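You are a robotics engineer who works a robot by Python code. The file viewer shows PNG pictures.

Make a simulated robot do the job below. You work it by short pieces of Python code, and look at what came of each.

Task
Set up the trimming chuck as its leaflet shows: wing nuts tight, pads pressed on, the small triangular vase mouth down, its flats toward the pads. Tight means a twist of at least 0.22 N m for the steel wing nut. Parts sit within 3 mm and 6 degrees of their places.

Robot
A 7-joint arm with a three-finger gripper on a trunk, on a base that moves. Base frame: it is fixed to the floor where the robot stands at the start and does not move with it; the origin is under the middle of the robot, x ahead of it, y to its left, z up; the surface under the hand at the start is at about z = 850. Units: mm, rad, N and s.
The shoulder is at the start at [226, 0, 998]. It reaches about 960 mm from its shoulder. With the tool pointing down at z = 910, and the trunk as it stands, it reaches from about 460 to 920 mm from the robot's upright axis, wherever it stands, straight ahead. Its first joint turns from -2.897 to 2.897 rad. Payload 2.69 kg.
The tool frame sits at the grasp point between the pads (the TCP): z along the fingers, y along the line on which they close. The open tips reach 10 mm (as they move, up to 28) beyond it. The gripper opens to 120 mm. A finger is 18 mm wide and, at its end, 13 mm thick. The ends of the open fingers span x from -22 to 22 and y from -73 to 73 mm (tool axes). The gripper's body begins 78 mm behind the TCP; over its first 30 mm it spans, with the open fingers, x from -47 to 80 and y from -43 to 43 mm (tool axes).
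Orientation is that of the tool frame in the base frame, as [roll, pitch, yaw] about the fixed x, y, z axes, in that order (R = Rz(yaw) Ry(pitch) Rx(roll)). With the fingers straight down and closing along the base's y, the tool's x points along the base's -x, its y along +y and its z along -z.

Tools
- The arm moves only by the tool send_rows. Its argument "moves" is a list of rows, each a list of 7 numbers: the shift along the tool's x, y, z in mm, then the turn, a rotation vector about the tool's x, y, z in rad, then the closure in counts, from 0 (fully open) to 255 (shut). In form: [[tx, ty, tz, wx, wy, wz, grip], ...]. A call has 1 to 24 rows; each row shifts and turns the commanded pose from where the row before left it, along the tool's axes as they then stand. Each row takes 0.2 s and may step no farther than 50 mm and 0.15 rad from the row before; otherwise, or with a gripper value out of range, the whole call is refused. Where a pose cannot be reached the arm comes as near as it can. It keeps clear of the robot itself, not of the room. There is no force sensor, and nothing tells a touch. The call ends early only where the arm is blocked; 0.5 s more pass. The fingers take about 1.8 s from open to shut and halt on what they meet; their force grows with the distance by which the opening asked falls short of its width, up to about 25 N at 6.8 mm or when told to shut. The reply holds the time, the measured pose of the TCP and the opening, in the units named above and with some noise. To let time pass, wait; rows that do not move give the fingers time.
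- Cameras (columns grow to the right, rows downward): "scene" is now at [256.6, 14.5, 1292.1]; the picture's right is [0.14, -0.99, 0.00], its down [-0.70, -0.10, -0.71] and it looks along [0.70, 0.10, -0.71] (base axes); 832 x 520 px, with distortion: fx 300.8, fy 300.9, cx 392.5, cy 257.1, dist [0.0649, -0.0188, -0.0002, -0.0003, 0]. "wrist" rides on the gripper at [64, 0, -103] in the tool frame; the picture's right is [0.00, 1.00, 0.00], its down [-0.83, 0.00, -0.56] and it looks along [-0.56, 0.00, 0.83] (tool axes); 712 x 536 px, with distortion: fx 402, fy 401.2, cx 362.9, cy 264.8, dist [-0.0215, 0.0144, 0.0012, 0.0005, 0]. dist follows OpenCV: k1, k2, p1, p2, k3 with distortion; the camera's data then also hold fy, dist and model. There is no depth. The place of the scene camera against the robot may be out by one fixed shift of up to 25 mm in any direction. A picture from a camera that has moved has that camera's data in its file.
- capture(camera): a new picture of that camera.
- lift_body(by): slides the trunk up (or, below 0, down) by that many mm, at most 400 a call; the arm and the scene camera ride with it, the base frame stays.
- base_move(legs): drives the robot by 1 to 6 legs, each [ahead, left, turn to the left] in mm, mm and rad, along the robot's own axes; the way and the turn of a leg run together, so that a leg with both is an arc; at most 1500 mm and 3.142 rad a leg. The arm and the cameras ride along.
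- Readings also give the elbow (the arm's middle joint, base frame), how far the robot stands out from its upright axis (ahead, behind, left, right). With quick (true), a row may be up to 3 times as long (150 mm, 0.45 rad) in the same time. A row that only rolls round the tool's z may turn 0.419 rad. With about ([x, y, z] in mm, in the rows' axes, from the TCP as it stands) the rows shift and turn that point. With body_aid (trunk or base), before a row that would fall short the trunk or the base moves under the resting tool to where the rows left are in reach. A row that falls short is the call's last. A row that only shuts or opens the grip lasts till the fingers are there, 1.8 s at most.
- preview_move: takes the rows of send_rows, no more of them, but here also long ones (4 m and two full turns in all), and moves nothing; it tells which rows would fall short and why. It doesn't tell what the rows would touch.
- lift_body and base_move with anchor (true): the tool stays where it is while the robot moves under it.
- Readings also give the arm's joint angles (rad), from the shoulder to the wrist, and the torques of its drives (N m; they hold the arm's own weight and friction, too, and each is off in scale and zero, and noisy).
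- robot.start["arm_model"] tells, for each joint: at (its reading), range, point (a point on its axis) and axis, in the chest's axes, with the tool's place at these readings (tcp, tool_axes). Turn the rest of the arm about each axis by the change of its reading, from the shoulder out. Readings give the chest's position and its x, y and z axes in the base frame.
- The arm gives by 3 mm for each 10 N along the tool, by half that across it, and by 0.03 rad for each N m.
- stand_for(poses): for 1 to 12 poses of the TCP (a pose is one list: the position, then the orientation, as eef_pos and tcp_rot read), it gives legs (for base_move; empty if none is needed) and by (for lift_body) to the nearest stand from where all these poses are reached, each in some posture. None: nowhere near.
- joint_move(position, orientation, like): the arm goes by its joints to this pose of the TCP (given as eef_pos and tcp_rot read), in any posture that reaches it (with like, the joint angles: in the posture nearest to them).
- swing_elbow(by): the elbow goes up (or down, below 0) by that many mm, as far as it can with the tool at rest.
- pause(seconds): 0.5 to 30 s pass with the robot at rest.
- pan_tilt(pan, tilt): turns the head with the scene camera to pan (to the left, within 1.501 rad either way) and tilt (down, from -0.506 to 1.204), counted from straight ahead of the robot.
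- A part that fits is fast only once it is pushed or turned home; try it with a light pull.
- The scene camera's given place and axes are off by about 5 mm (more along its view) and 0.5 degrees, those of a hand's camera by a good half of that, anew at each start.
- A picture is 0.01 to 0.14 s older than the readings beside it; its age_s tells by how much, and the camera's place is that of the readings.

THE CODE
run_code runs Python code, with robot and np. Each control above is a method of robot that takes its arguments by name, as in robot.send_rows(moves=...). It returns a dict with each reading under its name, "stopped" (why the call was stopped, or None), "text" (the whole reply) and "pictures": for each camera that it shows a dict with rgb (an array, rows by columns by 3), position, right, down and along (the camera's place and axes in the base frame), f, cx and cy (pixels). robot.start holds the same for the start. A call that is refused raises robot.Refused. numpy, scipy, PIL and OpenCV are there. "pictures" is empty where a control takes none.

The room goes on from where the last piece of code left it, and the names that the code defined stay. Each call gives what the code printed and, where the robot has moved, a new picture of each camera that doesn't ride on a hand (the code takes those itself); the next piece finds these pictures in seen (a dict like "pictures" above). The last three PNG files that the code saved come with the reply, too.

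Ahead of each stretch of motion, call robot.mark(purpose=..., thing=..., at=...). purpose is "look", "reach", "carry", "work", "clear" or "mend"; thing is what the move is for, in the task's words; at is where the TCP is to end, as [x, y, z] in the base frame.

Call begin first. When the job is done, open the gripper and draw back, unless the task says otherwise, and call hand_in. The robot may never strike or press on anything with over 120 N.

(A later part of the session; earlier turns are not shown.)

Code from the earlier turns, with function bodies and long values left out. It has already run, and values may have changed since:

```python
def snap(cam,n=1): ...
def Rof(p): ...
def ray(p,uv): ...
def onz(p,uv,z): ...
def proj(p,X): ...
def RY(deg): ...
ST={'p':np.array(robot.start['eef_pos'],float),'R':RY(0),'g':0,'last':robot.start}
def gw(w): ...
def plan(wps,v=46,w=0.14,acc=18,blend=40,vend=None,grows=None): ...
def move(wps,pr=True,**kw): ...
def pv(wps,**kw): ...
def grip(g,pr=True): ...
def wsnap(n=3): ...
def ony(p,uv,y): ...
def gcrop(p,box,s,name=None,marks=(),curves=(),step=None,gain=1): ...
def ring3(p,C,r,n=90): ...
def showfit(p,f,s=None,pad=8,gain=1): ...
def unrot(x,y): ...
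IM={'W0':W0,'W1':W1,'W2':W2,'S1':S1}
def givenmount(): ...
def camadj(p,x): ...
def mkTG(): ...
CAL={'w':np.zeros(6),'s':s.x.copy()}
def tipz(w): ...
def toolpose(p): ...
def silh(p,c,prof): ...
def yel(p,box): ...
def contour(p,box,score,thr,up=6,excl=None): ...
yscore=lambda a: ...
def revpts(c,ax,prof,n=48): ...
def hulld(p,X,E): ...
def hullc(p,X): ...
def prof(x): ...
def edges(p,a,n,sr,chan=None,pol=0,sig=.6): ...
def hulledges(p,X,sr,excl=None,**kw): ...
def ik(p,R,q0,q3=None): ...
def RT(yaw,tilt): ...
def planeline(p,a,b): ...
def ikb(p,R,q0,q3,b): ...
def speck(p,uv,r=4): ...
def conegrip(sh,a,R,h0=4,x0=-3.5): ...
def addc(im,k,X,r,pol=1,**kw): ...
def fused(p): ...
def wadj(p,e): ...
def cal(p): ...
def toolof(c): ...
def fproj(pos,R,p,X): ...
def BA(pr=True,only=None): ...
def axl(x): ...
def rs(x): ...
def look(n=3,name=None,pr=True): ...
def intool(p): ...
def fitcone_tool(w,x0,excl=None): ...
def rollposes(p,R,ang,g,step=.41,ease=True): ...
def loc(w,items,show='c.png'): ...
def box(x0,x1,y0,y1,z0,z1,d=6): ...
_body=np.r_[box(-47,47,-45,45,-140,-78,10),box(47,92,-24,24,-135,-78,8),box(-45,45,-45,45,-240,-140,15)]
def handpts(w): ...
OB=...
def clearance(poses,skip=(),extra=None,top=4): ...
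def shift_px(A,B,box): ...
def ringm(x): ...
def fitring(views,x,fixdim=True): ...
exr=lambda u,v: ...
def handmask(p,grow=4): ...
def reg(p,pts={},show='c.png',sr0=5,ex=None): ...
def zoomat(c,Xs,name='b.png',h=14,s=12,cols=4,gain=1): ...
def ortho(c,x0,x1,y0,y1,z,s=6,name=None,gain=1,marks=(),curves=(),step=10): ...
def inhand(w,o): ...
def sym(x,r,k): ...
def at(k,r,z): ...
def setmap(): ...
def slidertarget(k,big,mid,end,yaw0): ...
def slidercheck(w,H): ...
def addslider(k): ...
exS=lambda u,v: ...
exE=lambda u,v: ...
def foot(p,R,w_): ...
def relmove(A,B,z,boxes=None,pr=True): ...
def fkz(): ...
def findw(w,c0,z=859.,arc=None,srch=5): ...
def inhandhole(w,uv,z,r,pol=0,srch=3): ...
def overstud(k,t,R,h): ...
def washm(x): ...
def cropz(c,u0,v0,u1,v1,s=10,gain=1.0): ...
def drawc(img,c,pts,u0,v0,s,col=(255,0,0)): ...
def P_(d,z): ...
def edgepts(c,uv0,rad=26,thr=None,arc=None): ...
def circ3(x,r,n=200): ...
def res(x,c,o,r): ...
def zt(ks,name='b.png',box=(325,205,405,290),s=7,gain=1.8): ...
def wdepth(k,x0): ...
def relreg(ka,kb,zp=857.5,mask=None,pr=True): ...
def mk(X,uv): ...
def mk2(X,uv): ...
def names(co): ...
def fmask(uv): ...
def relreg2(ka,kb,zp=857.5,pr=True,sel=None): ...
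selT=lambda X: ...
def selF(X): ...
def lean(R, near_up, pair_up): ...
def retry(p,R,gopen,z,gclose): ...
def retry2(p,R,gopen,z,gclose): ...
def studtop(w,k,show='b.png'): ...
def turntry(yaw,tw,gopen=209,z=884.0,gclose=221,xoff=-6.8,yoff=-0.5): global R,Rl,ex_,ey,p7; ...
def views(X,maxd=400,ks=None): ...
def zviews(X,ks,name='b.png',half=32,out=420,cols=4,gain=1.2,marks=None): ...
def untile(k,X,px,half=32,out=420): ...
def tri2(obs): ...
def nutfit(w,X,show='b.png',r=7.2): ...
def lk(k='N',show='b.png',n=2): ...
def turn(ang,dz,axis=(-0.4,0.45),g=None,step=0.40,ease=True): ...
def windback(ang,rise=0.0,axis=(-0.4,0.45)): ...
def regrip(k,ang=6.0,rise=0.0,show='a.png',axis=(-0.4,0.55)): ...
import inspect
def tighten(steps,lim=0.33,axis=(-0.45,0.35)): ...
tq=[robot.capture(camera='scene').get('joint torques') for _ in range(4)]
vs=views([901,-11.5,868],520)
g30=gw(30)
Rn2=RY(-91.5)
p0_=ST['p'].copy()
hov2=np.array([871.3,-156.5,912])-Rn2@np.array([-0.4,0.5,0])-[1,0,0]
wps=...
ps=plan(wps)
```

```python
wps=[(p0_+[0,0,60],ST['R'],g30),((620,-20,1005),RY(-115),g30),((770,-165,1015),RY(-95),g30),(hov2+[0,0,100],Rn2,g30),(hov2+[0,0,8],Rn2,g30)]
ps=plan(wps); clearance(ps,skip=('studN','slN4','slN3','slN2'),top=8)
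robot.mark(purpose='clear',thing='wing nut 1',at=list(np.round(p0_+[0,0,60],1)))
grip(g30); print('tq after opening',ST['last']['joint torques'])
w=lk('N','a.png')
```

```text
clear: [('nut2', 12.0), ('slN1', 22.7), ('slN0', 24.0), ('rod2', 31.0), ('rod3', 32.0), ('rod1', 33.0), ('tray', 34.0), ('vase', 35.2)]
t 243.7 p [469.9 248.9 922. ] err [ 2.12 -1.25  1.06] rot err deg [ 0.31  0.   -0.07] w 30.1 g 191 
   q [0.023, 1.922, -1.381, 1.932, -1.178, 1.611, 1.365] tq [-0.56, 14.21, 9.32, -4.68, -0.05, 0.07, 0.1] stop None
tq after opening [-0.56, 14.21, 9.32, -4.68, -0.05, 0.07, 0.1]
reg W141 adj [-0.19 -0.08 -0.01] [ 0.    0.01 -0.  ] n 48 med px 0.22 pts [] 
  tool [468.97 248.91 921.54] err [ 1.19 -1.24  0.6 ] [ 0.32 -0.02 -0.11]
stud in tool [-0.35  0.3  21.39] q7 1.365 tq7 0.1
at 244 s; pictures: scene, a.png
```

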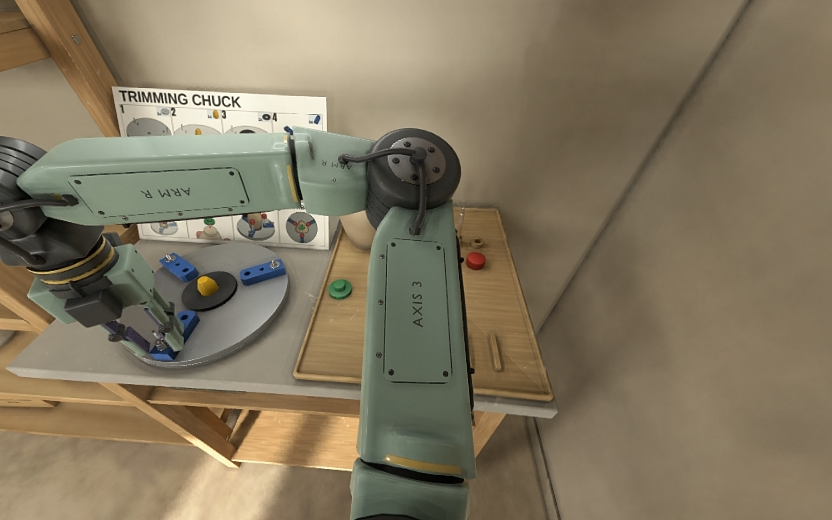

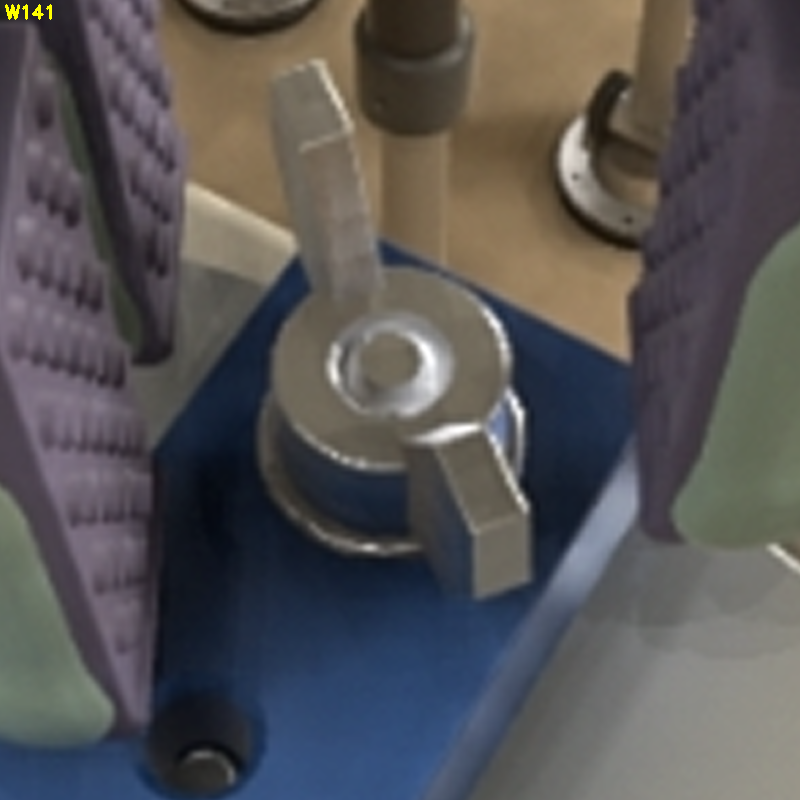

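```python
OB['studN']=(469.1,248.8,20,910)
robot.mark(purpose='reach',thing='wing nut 2',at=[870.5,-156.5,887.4])
move(wps)
w=look(3,'a.png'); t,f=nutfit(w,(871.3,-156.5,866.8))
```

```text
t 248.0 p [ 871.6 -156.   918.5] err [ 1.79  0.09 -1.5 ] rot err deg [ 0.18  0.32 -0.09] w 30.1 g 191 
   q [0.597, 1.789, -1.466, 1.065, -1.424, 1.77, -1.047] tq [-0.25, 21.36, 8.65, -1.97, -0.01, -0.08, 0.12] stop None
W142 tool [ 871.21 -156.3   918.4 ] err [ 1.39 -0.21 -1.6 ] rot [ 0.17  0.27 -0.17]
hole [ 871.46 -156.23  866.8 ] r 3.38 rms 0.17 uv [366.1 200.8] in tool [-0.07  0.5  51.59]
at 248 s; pictures: scene, a.png, b.png
```

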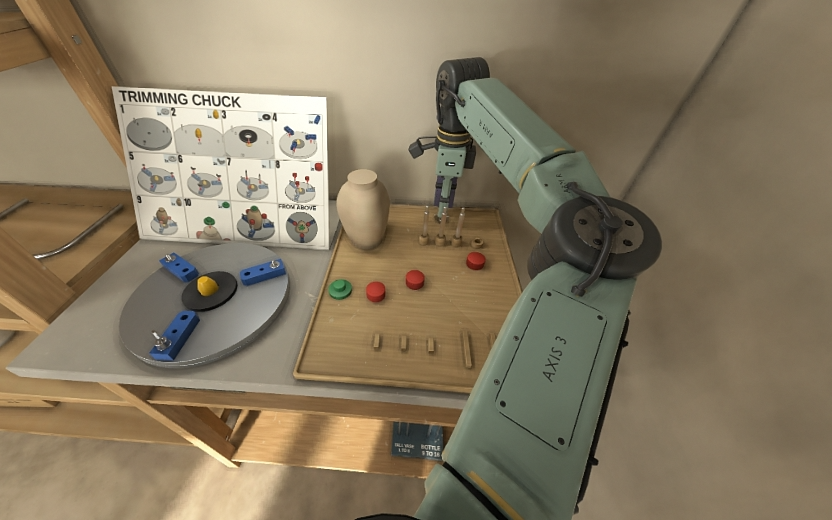

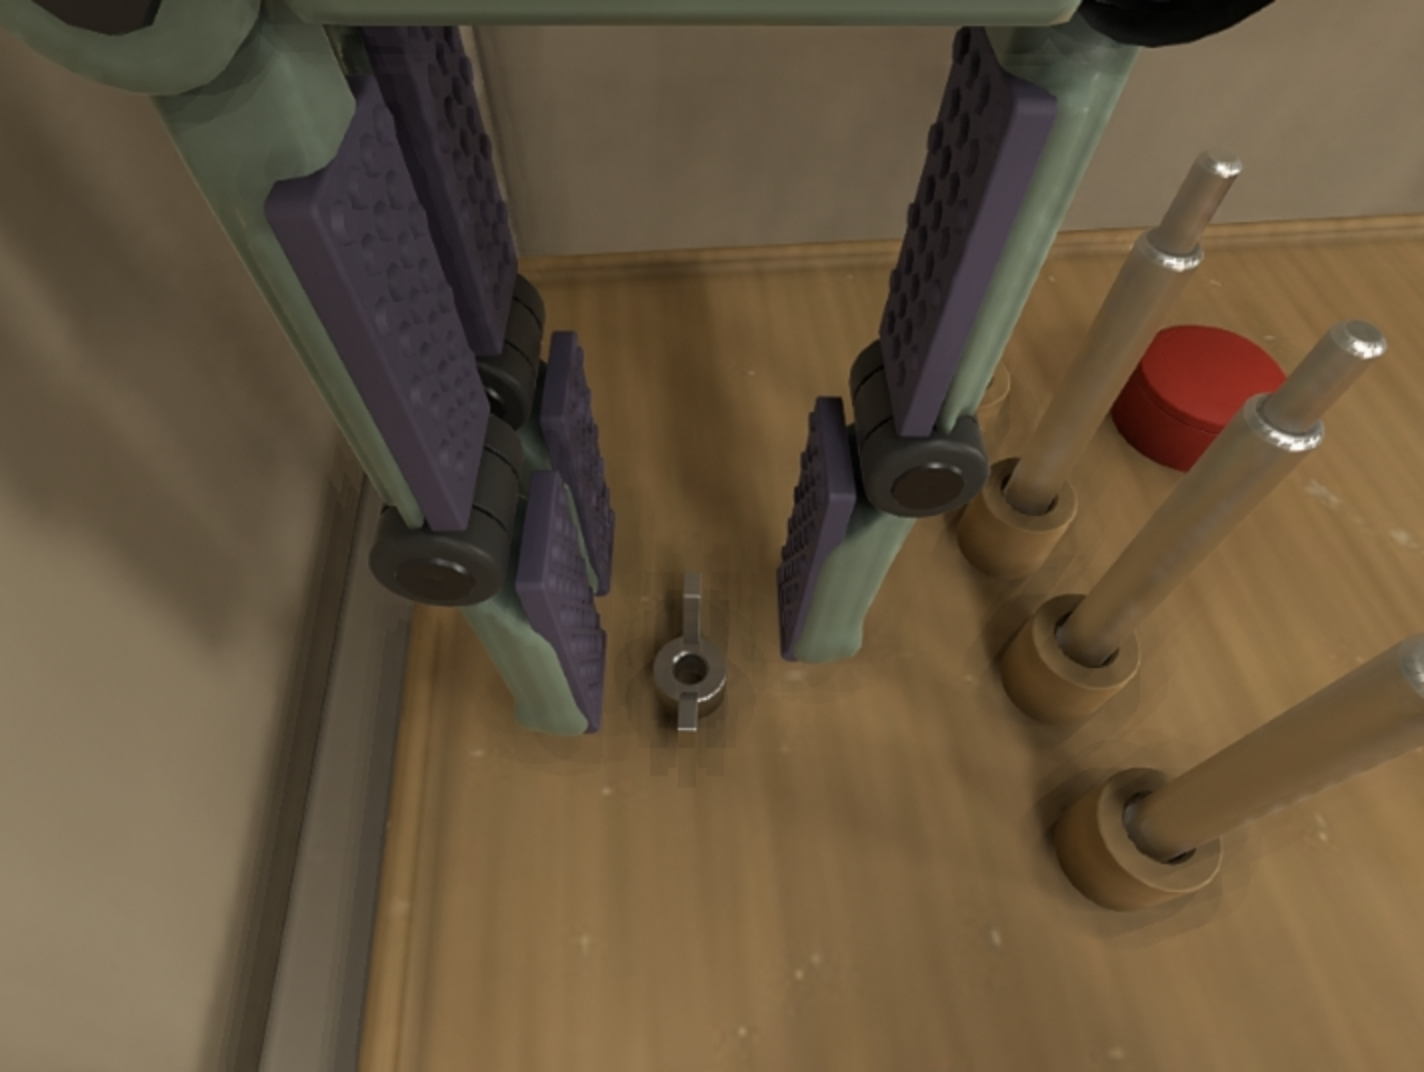

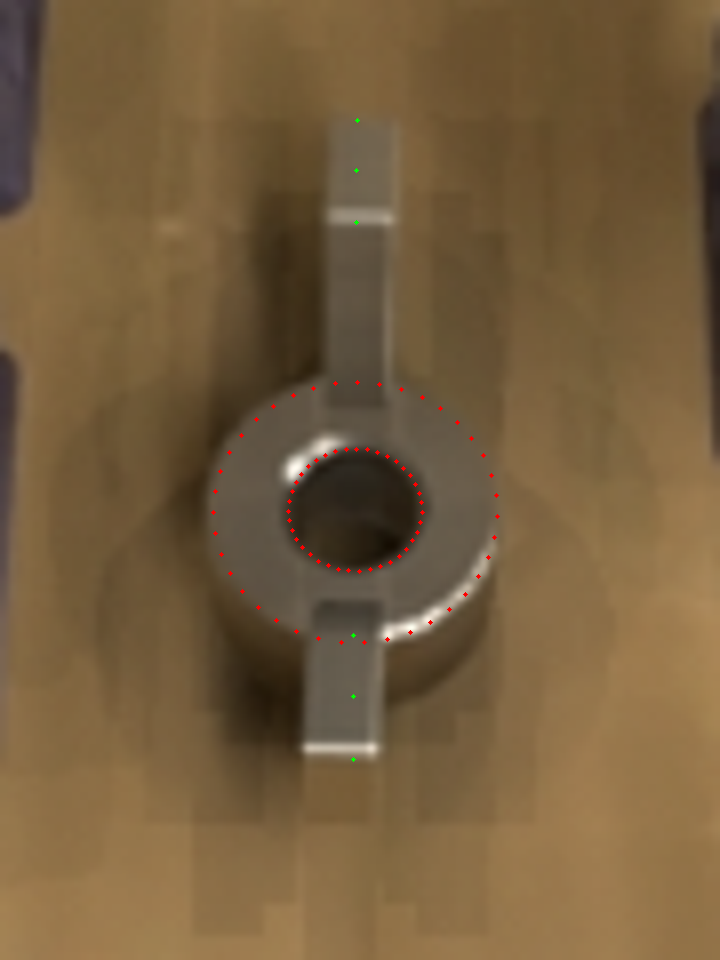

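```python
p=ST['p']+ST['R']@np.array([0.3,0,0])-[0,0,29.8]
move([(p,ST['R'],g30)],v=20,acc=10,vend=6)
w=look(3,None); t,f=nutfit(w,(871.4,-156.3,866.8))
if np.linalg.norm(t[:2]-[-0.4,0.5])<1.2 and abs(t[2]-21.5)<1.0:
    grip(255); w=look(2,'a.png'); f=inhandhole(w,(365.8,239.5),21.3,3.7); print(f['t'],f['r'],f['rms'])
```

```text
t 249.1 p [ 872.4 -156.3  888.7] err [ 2.58 -0.51 -1.5 ] rot err deg [ 0.18  0.32 -0.09] w 30.1 g 191 
   q [0.614, 1.749, -1.487, 1.105, -1.443, 1.728, -1.031] tq [-0.04, 21.02, 9.15, -1.29, -0.03, -0.14, -0.01] stop None
W143 tool [ 871.17 -156.79  888.88] err [ 1.35 -1.01 -1.32] rot [ 0.14  0.24 -0.21]
hole [ 870.95 -156.25  866.8 ] r 3.45 rms 0.37 uv [364.8 235.4] in tool [ 0.49 -0.14 22.08]
t 250.1 p [ 872.3 -156.3  888.7] err [ 2.48 -0.51 -1.5 ] rot err deg [ 0.18  0.32 -0.09] w 14.0 g 255 
   q [0.614, 1.749, -1.487, 1.105, -1.443, 1.728, -1.031] tq [-0.03, 21.17, 9.33, -1.8, -0.04, -0.1, 0.02] stop None
W144 tool [ 871.07 -156.78  888.87] err [ 1.26 -1.   -1.33] rot [ 0.15  0.24 -0.21]
[ 0.43  0.35 21.3 ] 3.33072478712087 0.210222591655975
at 250 s; pictures: scene, b.png, a.png
```

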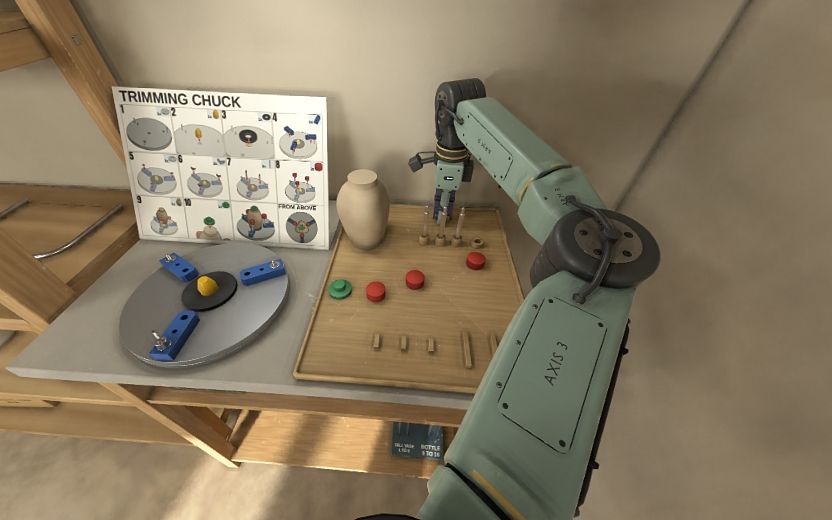

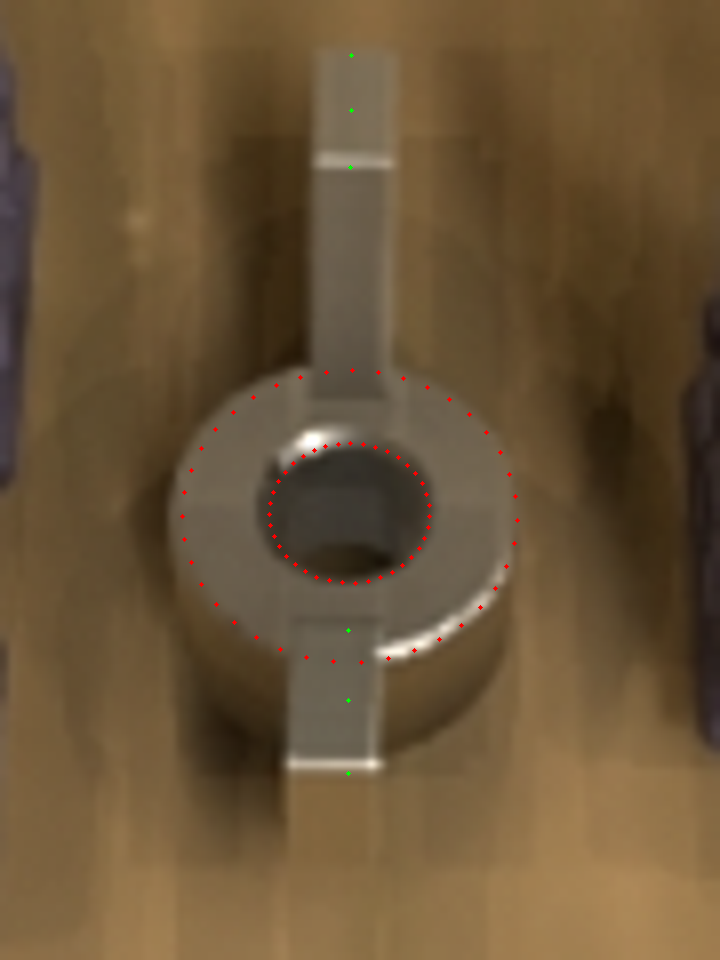

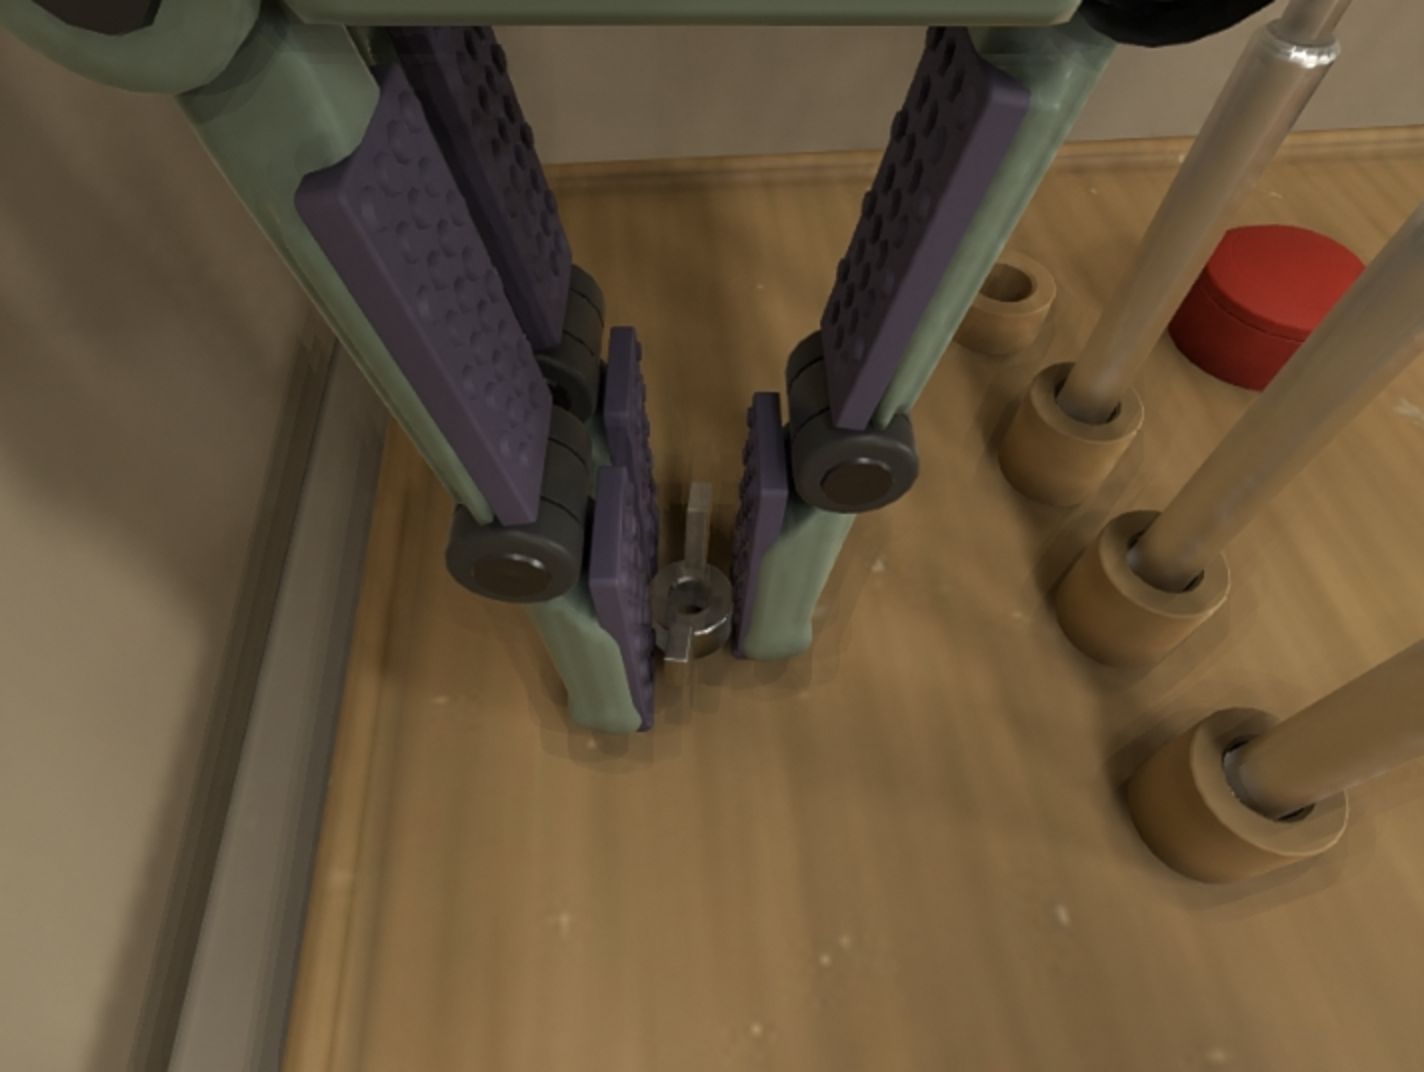

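```python
for z in np.unique(np.round(_body[:,2]/20)*20):
    m=np.abs(_body[:,2]-z)<=10; print(z,_body[m,0].min(),_body[m,0].max(),_body[m,1].min(),_body[m,1].max())
s=snap('scene',4); print(s.keys())
```

```text
-240.0 -45.0 45.0 -45.0 45.0
-220.0 -45.0 45.0 -45.0 45.0
-200.0 -45.0 45.0 -45.0 45.0
-180.0 -45.0 45.0 -45.0 45.0
-160.0 -45.0 45.0 -45.0 45.0
-140.0 -47.0 92.0 -45.0 45.0
-120.0 -47.0 92.0 -45.0 45.0
-100.0 -47.0 92.0 -45.0 45.0
-80.0 -47.0 92.0 -45.0 45.0
dict_keys(['position', 'right', 'down', 'along', 'f', 'cx', 'cy', 'fy', 'dist', 'model', 'age_s', 'rgb', 'read'])
at 250 s; pictures: none, as the robot has not moved
```

```python
s['id']='S8'; IM['S8']=s; S8=cal(s)
gcrop(S8,(320,50,520,270),6,'a.png',gain=1.2)
w=cal(IM['W142'])
im=np.clip(255*(w['rgb']/255.)**(1/1.5),0,255).astype(np.uint8); gcrop(im,(356,0,712,536),3,'b.png')
```

```text
at 250 s; pictures: a.png, b.png
```

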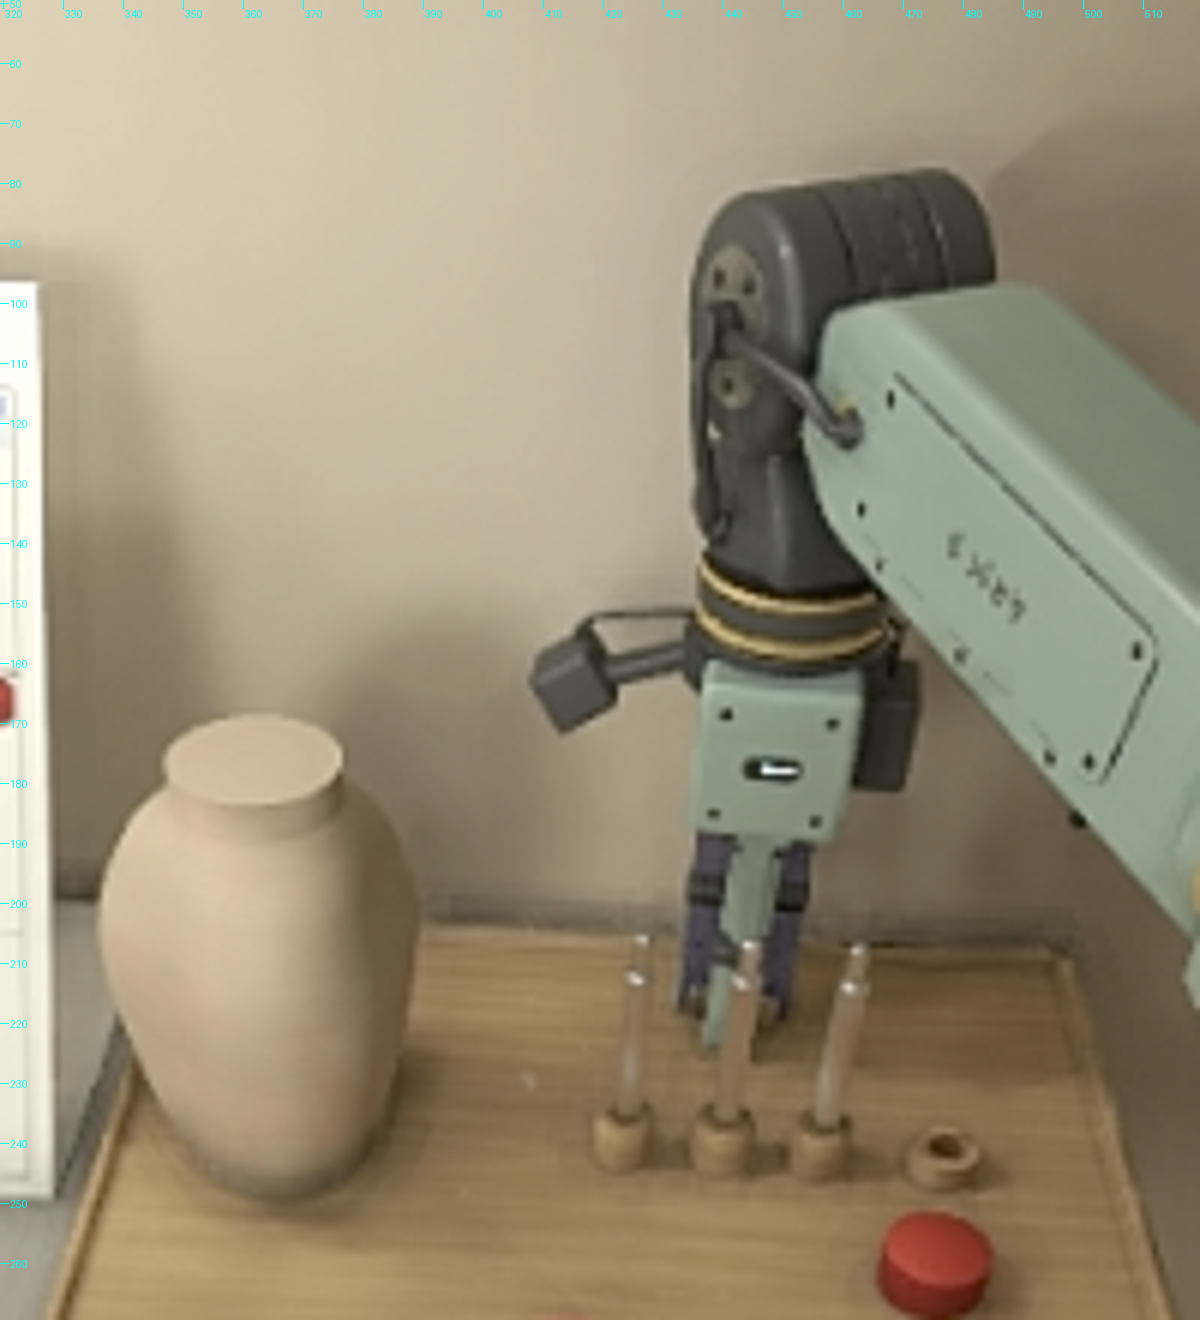

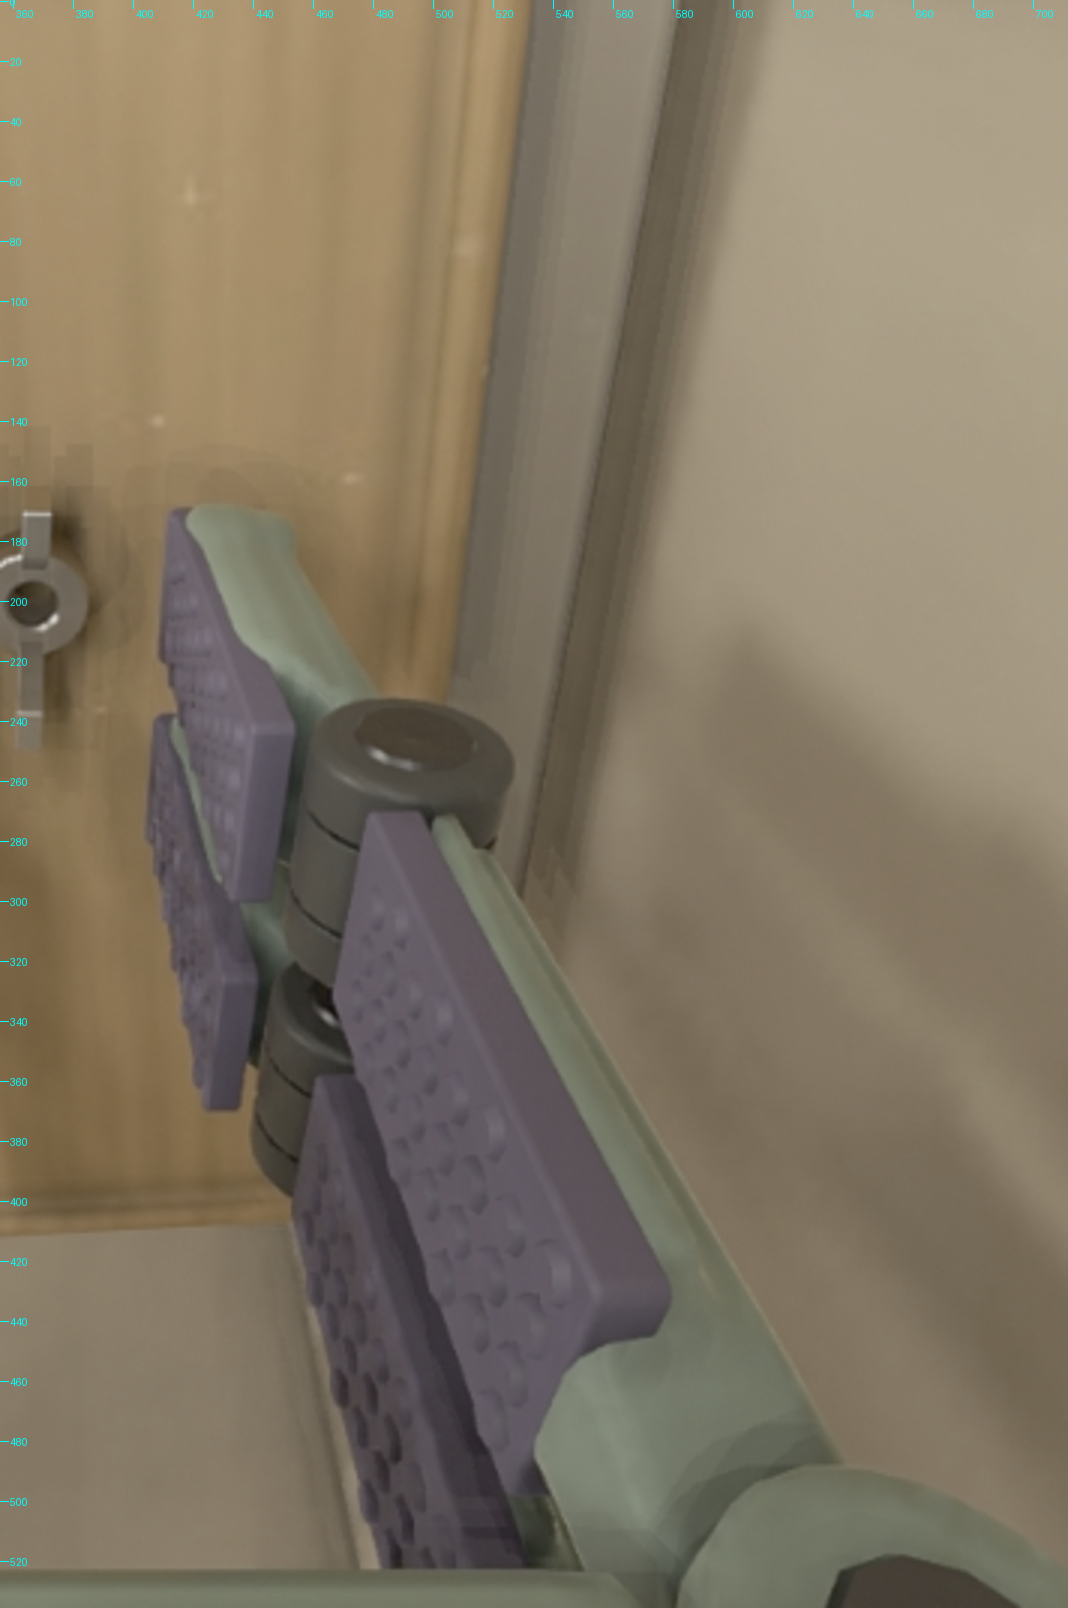

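```python
w=cal(IM['W142'])
print('rim outer',onz(w,np.array([[532,5],[505,230.]]),864)); print('rim inner foot',onz(w,np.array([[510,5],[485,230.]]),857.5))
print('table edge',onz(w,np.array([[580,5],[533,280.]]),850))
for uv in [(479,520),(455,415)]: 
    d=ray(w,np.array(uv,float)); print('corner ray W',w['position'],d/np.hypot(*d[:2]))
for uv in [(752,3),(650,160),(548,325)]:
    d=ray(S8,np.array(uv,float)); print('corner ray S',S8['position'],d/np.hypot(*d[:2]))
def isect(p1,d1,p2,d2):
    t=np.linalg.solve(np.c_[d1[:2],-d2[:2]],p2[:2]-p1[:2]); return p1[:2]+t[0]*d1[:2]
for a in [(479,520),(455,415)]:
    print(isect(w['position'],ray(w,np.array(a,float)),S8['position'],ray(S8,np.array((650,160.)))))
# hand extents from the scene picture, on the plane x=tool plane
tp,tR=toolof(cal(IM['W144']))
def onplane(c,uv,P,n):
    d=ray(c,np.array(uv,float)); return c['position']+d*((P-c['position'])@n)/(d@n)
for nm,uv,yy in [('cam tip',(407.5,163),0),('cam bottom',(413,172),-12),('cam top',(416.5,155),0),('ring L',(433.5,156),0),('ring R',(467,156),0),('box',(472.5,163),-15),('box bot',(470,181),-15),('palm L',(435,188),-40),('palm R',(458,189),-40),('palm top',(437,161),-40),('wrist top',(460,80),0)]:
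    print(nm,np.round((onplane(S8,uv,tp+tR[:,1]*yy,tR[:,1])-tp)@tR,1))
```

```text
rim outer [[ 926.33  -90.2   864.  ]
 [ 931.21 -172.72  864.  ]]
rim inner foot [[ 921.24  -90.12  857.5 ]
 [ 924.65 -176.12  857.5 ]]
table edge [[ 948.    -90.88  850.  ]
 [ 955.76 -210.1   850.  ]]
corner ray W [ 872.83  -87.63 1017.23] [ 0.23 -0.97 -0.43]
corner ray W [ 872.83  -87.63 1017.23] [ 0.23 -0.97 -0.7 ]
corner ray S [ 279.24 -120.25 1306.53] [ 0.83 -0.55 -0.07]
corner ray S [ 279.24 -120.25 1306.53] [ 0.83 -0.55 -0.38]
corner ray S [ 279.24 -120.25 1306.53] [ 0.82 -0.57 -1.13]
[ 991.9  -593.66]
[ 989.87 -592.32]
cam tip [  87.1    0.  -111.7]
cam bottom [ 73.2 -12.  -98.9]
cam top [  69.2   -0.  -130.8]
ring L [  34.4    0.  -131.5]
ring R [ -31.9   -0.  -136.8]
box [ -43.7  -15.  -130.4]
box bot [-46.3 -15.  -91.1]
palm L [ 23.2 -40.  -82.6]
palm R [-23.2 -40.  -85.1]
palm top [  25.7  -40.  -141.2]
wrist top [   4.    -0.  -267.4]
at 250 s; pictures: none, as the robot has not moved
```

```python
vs=views([787,9,945],520); print(vs)
ks=[k for k,d,uv in vs]
print(len(ks))
sel=ks[::max(1,len(ks)//20)][:20]
zviews([787,9,940],sel,'a.png',half=120,out=320,cols=5)
```

```text
[('W0', 406, [298, 350]), ('W1', 334, [618, 282])]
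2
at 250 s; pictures: a.png
```

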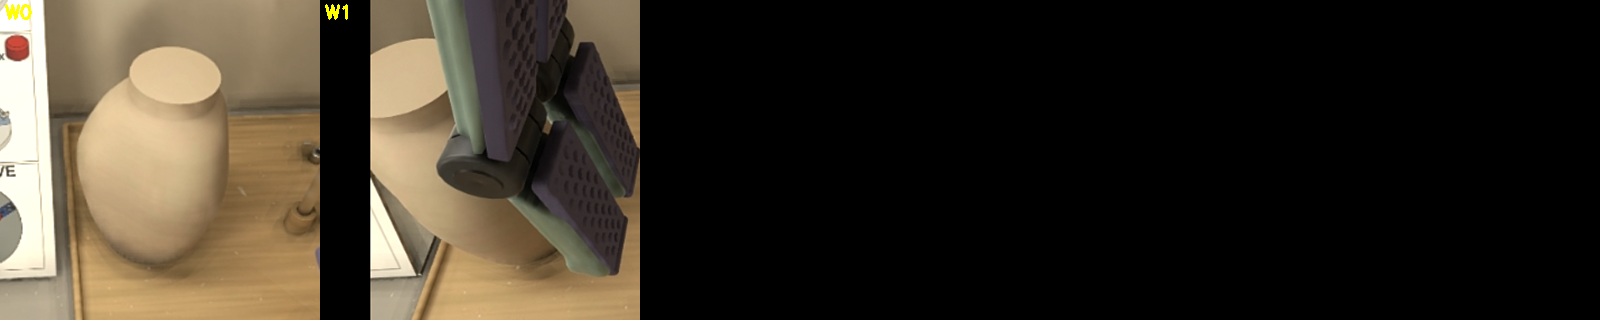

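```python
del OB['nut2']
p0_=ST['p'].copy()
wA=[(p0_+[0,0,25],ST['R'],255),((862,-158,1000),RY(-45),255),((745,-120,1020),RY(12),255)]
ps=plan(wA); clearance(ps,skip=('tray',),top=5); pv(wA)
# predicted view
T=CAL['T']
def predcam(p,R):
    c=dict(cal(IM['W142'])); c['position']=np.array(p,float)+R@T['position']; Rc=R@Rof(T); c['right'],c['down'],c['along']=Rc.T; return c
for p,y in [((745,-120,1020),12),((780,-140,1020),10),((720,-110,1030),18),((730,-130,1060),15)]:
    c=predcam(p,RY(y)); print(p,np.round(proj(c,np.array([[901,-11.5,868],[787,9,1013],[787,9,940],[787,9,860],[850,-25,950]],float))).tolist())
```

```text
clear: [('vase', 28.1), ('rod2', 28.2), ('rod1', 28.2), ('rod3', 37.6), ('vasetop', 43.7)]
16 rows; every row is in reach
(745, -120, 1020) [[450.0, 339.0], [651.0, 399.0], [574.0, 291.0], [526.0, 224.0], [480.0, 371.0]]
(780, -140, 1020) [[494.0, 309.0], [768.0, 337.0], [648.0, 237.0], [578.0, 178.0], [542.0, 331.0]]
(720, -110, 1030) [[405.0, 353.0], [559.0, 426.0], [512.0, 323.0], [481.0, 254.0], [424.0, 388.0]]
(730, -130, 1060) [[436.0, 325.0], [592.0, 364.0], [541.0, 282.0], [506.0, 226.0], [461.0, 348.0]]
at 250 s; pictures: scene
```

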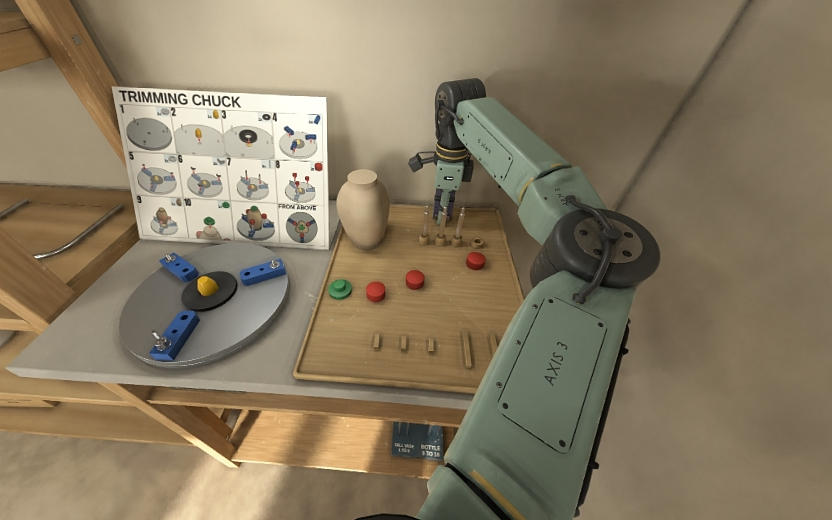

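```python
for p,y in [((770,-135,1030),-10),((750,-120,1050),-10),((760,-110,1060),-10),((790,-140,1030),-5),((800,-145,1020),0),((735,-100,1060),-10),((735,-100,1040),-15)]:
    c=predcam(p,RY(y)); print(p,y,np.round(proj(c,np.array([[901,-11.5,868],[787,9,1013],[787,9,940],[787,9,860],[850,-25,950]],float))).astype(int).tolist())
M=handmask(IM['W144']); print([(v,np.where(M[v])[0].min(),np.where(M[v])[0].max()) for v in (200,250,280,300,320,350,400) if M[v].any()])
```

```text
(770, -135, 1030) -10 [[547, 268], [812, 223], [668, 152], [589, 112], [586, 279]]
(750, -120, 1050) -10 [[519, 276], [700, 250], [607, 180], [550, 138], [542, 289]]
(760, -110, 1060) -10 [[504, 262], [664, 220], [582, 160], [532, 123], [522, 270]]
(790, -140, 1030) -5 [[542, 259], [839, 202], [682, 136], [598, 100], [588, 264]]
(800, -145, 1020) 0 [[540, 268], [889, 225], [707, 149], [614, 108], [597, 275]]
(735, -100, 1060) -10 [[492, 286], [627, 273], [560, 203], [517, 158], [505, 302]]
(735, -100, 1040) -15 [[515, 290], [671, 280], [584, 201], [532, 153], [530, 312]]
[(200, np.int64(381), np.int64(446)), (250, np.int64(244), np.int64(522)), (280, np.int64(231), np.int64(540)), (300, np.int64(222), np.int64(558)), (320, np.int64(215), np.int64(575)), (350, np.int64(194), np.int64(601)), (400, np.int64(160), np.int64(645))]
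at 250 s; pictures: none, as the robot has not moved
```

```python
wA=[(p0_+[0,0,25],ST['R'],255),((860,-158,1005),RY(-55),255),((752,-120,1045),RY(-10),255)]
ps=plan(wA); clearance(ps,skip=('tray',),top=5)
robot.mark(purpose='carry',thing='wing nut 2',at=[648.5,158.5,925])
move(wA); w=look(4,'a.png'); f=inhandhole(w,(365.8,236.5),21.9,3.7); print(f['t'],f['r'],f['rms'])
zviews([901,-11.5,868],[w['id']],'b.png',half=40,out=900,cols=1,gain=1.3)
zviews(toolof(w)[0]+toolof(w)[1]@np.array([0,0,22.]),[w['id']],'c.png',half=26,out=800,cols=1,gain=1.4)
```

```text
clear: [('vase', 28.2), ('rod3', 37.7), ('rod2', 38.8), ('rod1', 40.3), ('vasetop', 44.3)]
t 253.2 p [ 752.7 -120.4 1044.3] err [ 0.7 -0.4 -0.7] rot err deg [0.11 0.1  0.11] w 14.0 g 255 
   q [0.778, 1.937, -1.227, 1.438, -1.225, 1.936, -2.178] tq [-0.76, 16.56, 8.57, -3.38, 0.1, 0.02, 0.07] stop None
W145 tool [ 752.94 -121.04 1043.45] err [ 0.94 -1.04 -1.55] rot [0.16 0.06 0.07]
[-0.29  0.65 21.9 ] 3.6841707916915816 0.2086118278591854
at 253 s; pictures: scene, a.png, b.png, c.png
```

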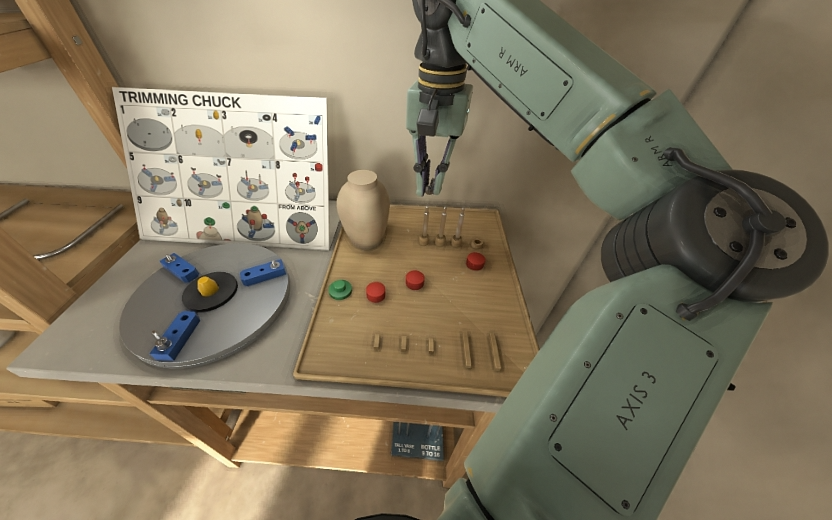

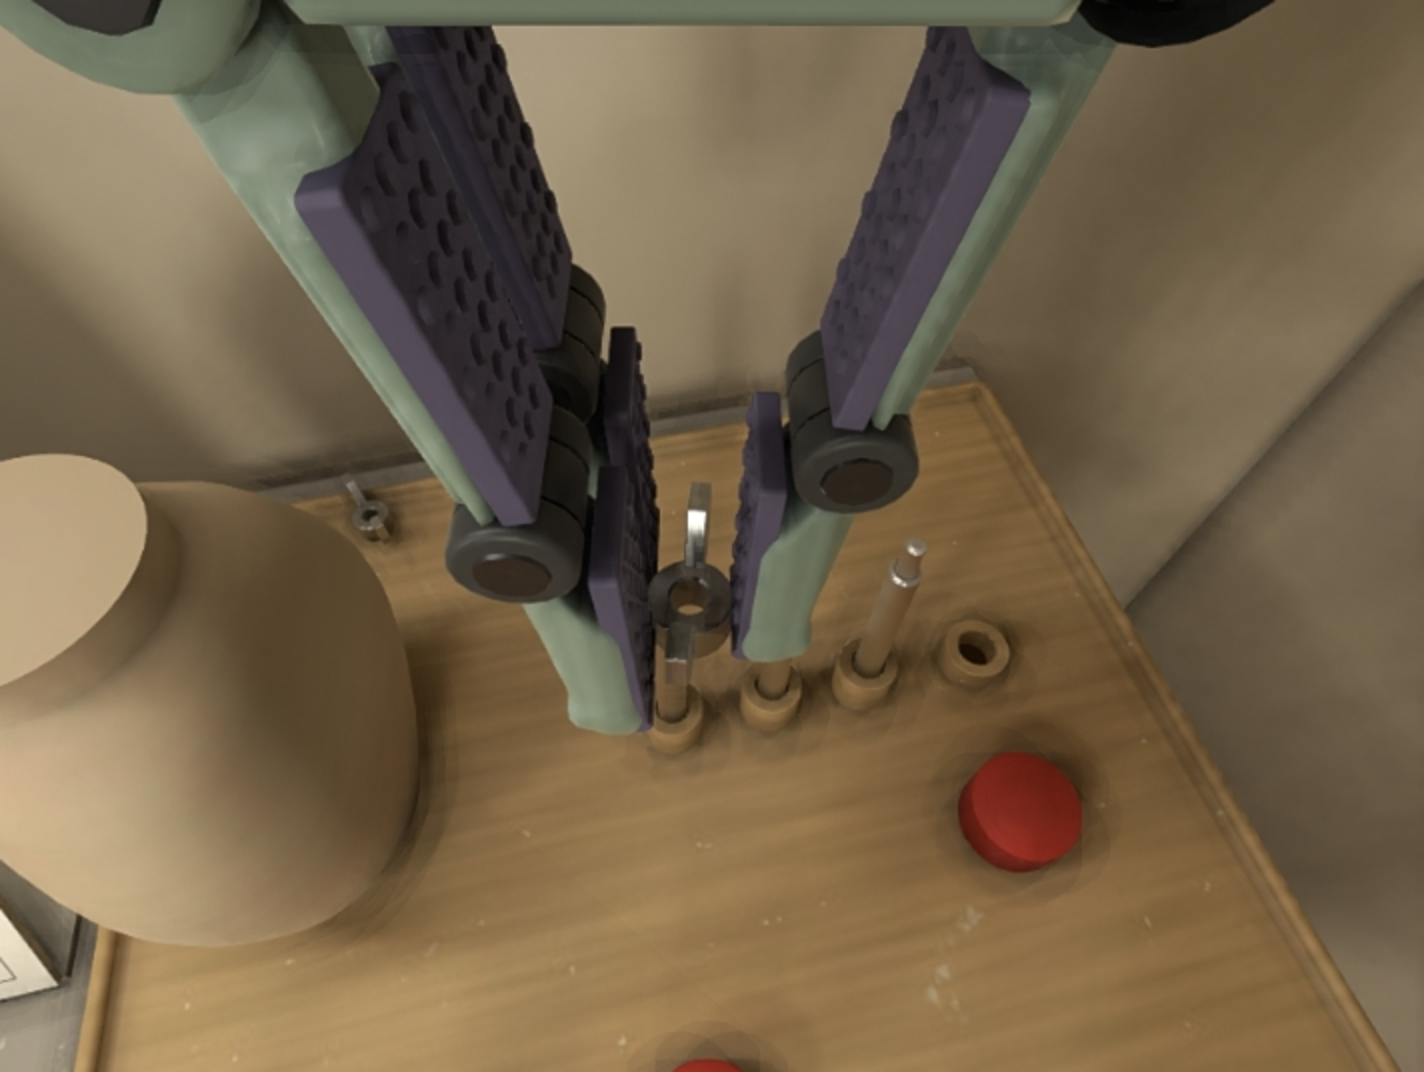

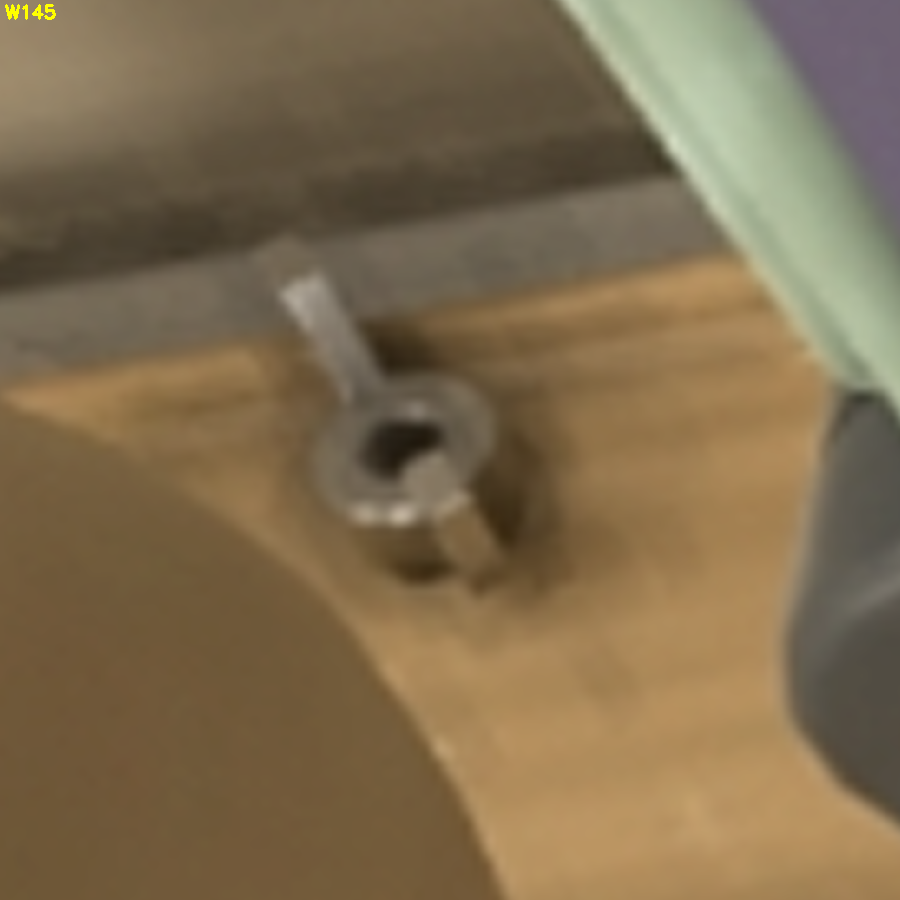

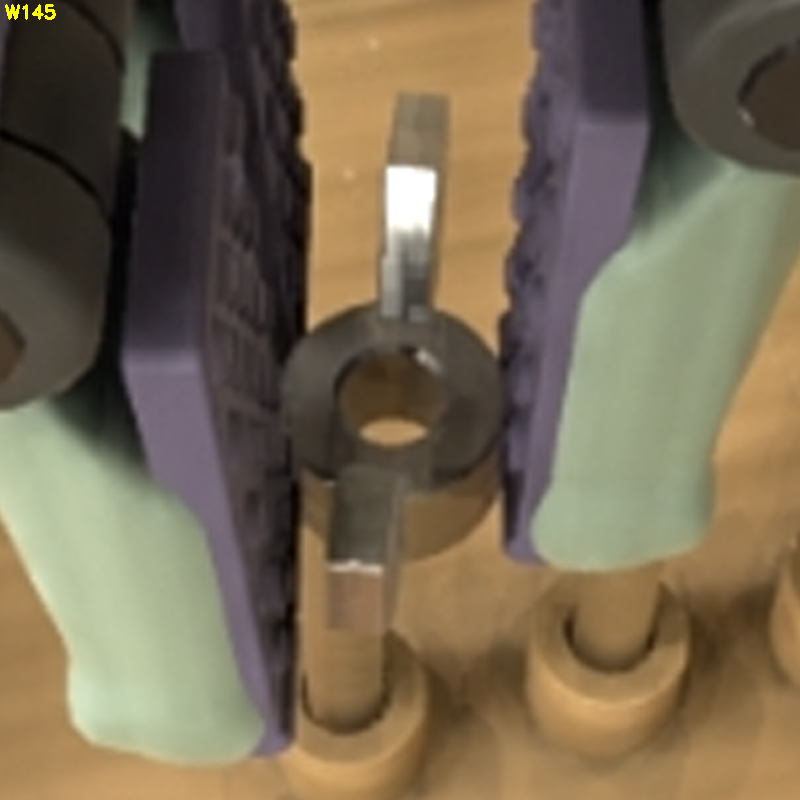

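```python
tn=np.array([-0.35,0.55,31.3]); Rr=RY(62)
hv=overstud('R',tn,Rr,12)-[.8,-.5,0.5]
wB=[((672,-55,1030),RY(12),255),(hv+[0,-6,40],Rr,255),(hv,Rr,255)]
ps=plan(wB); clearance(ps,skip=('tray',),top=5); pv(wB)
move(wB); w=lk('R','a.png',3); t,f=studtop(w,'R')
```

```text
clear: [('studR', 16.5), ('slR2', 28.2), ('slR3', 28.2), ('slR4', 28.2), ('slR1', 28.4)]
12 rows; every row is in reach
t 255.9 p [649.2 158.1 942.2] err [ 1.15 -0.32 -0.75] rot err deg [-0.06  0.13 -0.03] w 14.0 g 255 
   q [0.271, 1.787, -1.306, 1.684, -1.316, 1.806, -2.751] tq [0.32, 16.25, 9.82, -2.43, 0.04, -0.13, 0.08] stop None
reg W146 adj [-0.03 -0.26 -0.31] [-0.02  0.01  0.01] n 54 med px 0.22 pts [] 
  tool [648.55 157.63 941.63] err [ 0.5  -0.78 -1.32] [-0.08  0.18  0.03]
stud in tool [-0.86  0.33 41.48] q7 -2.751 tq7 0.08
stud [648.45 161.27 900.15] r 2.22 rms 0.36 uv [369.3 219.3] in tool [-3.28  1.71 41.48]
at 256 s; pictures: scene, a.png, b.png
```

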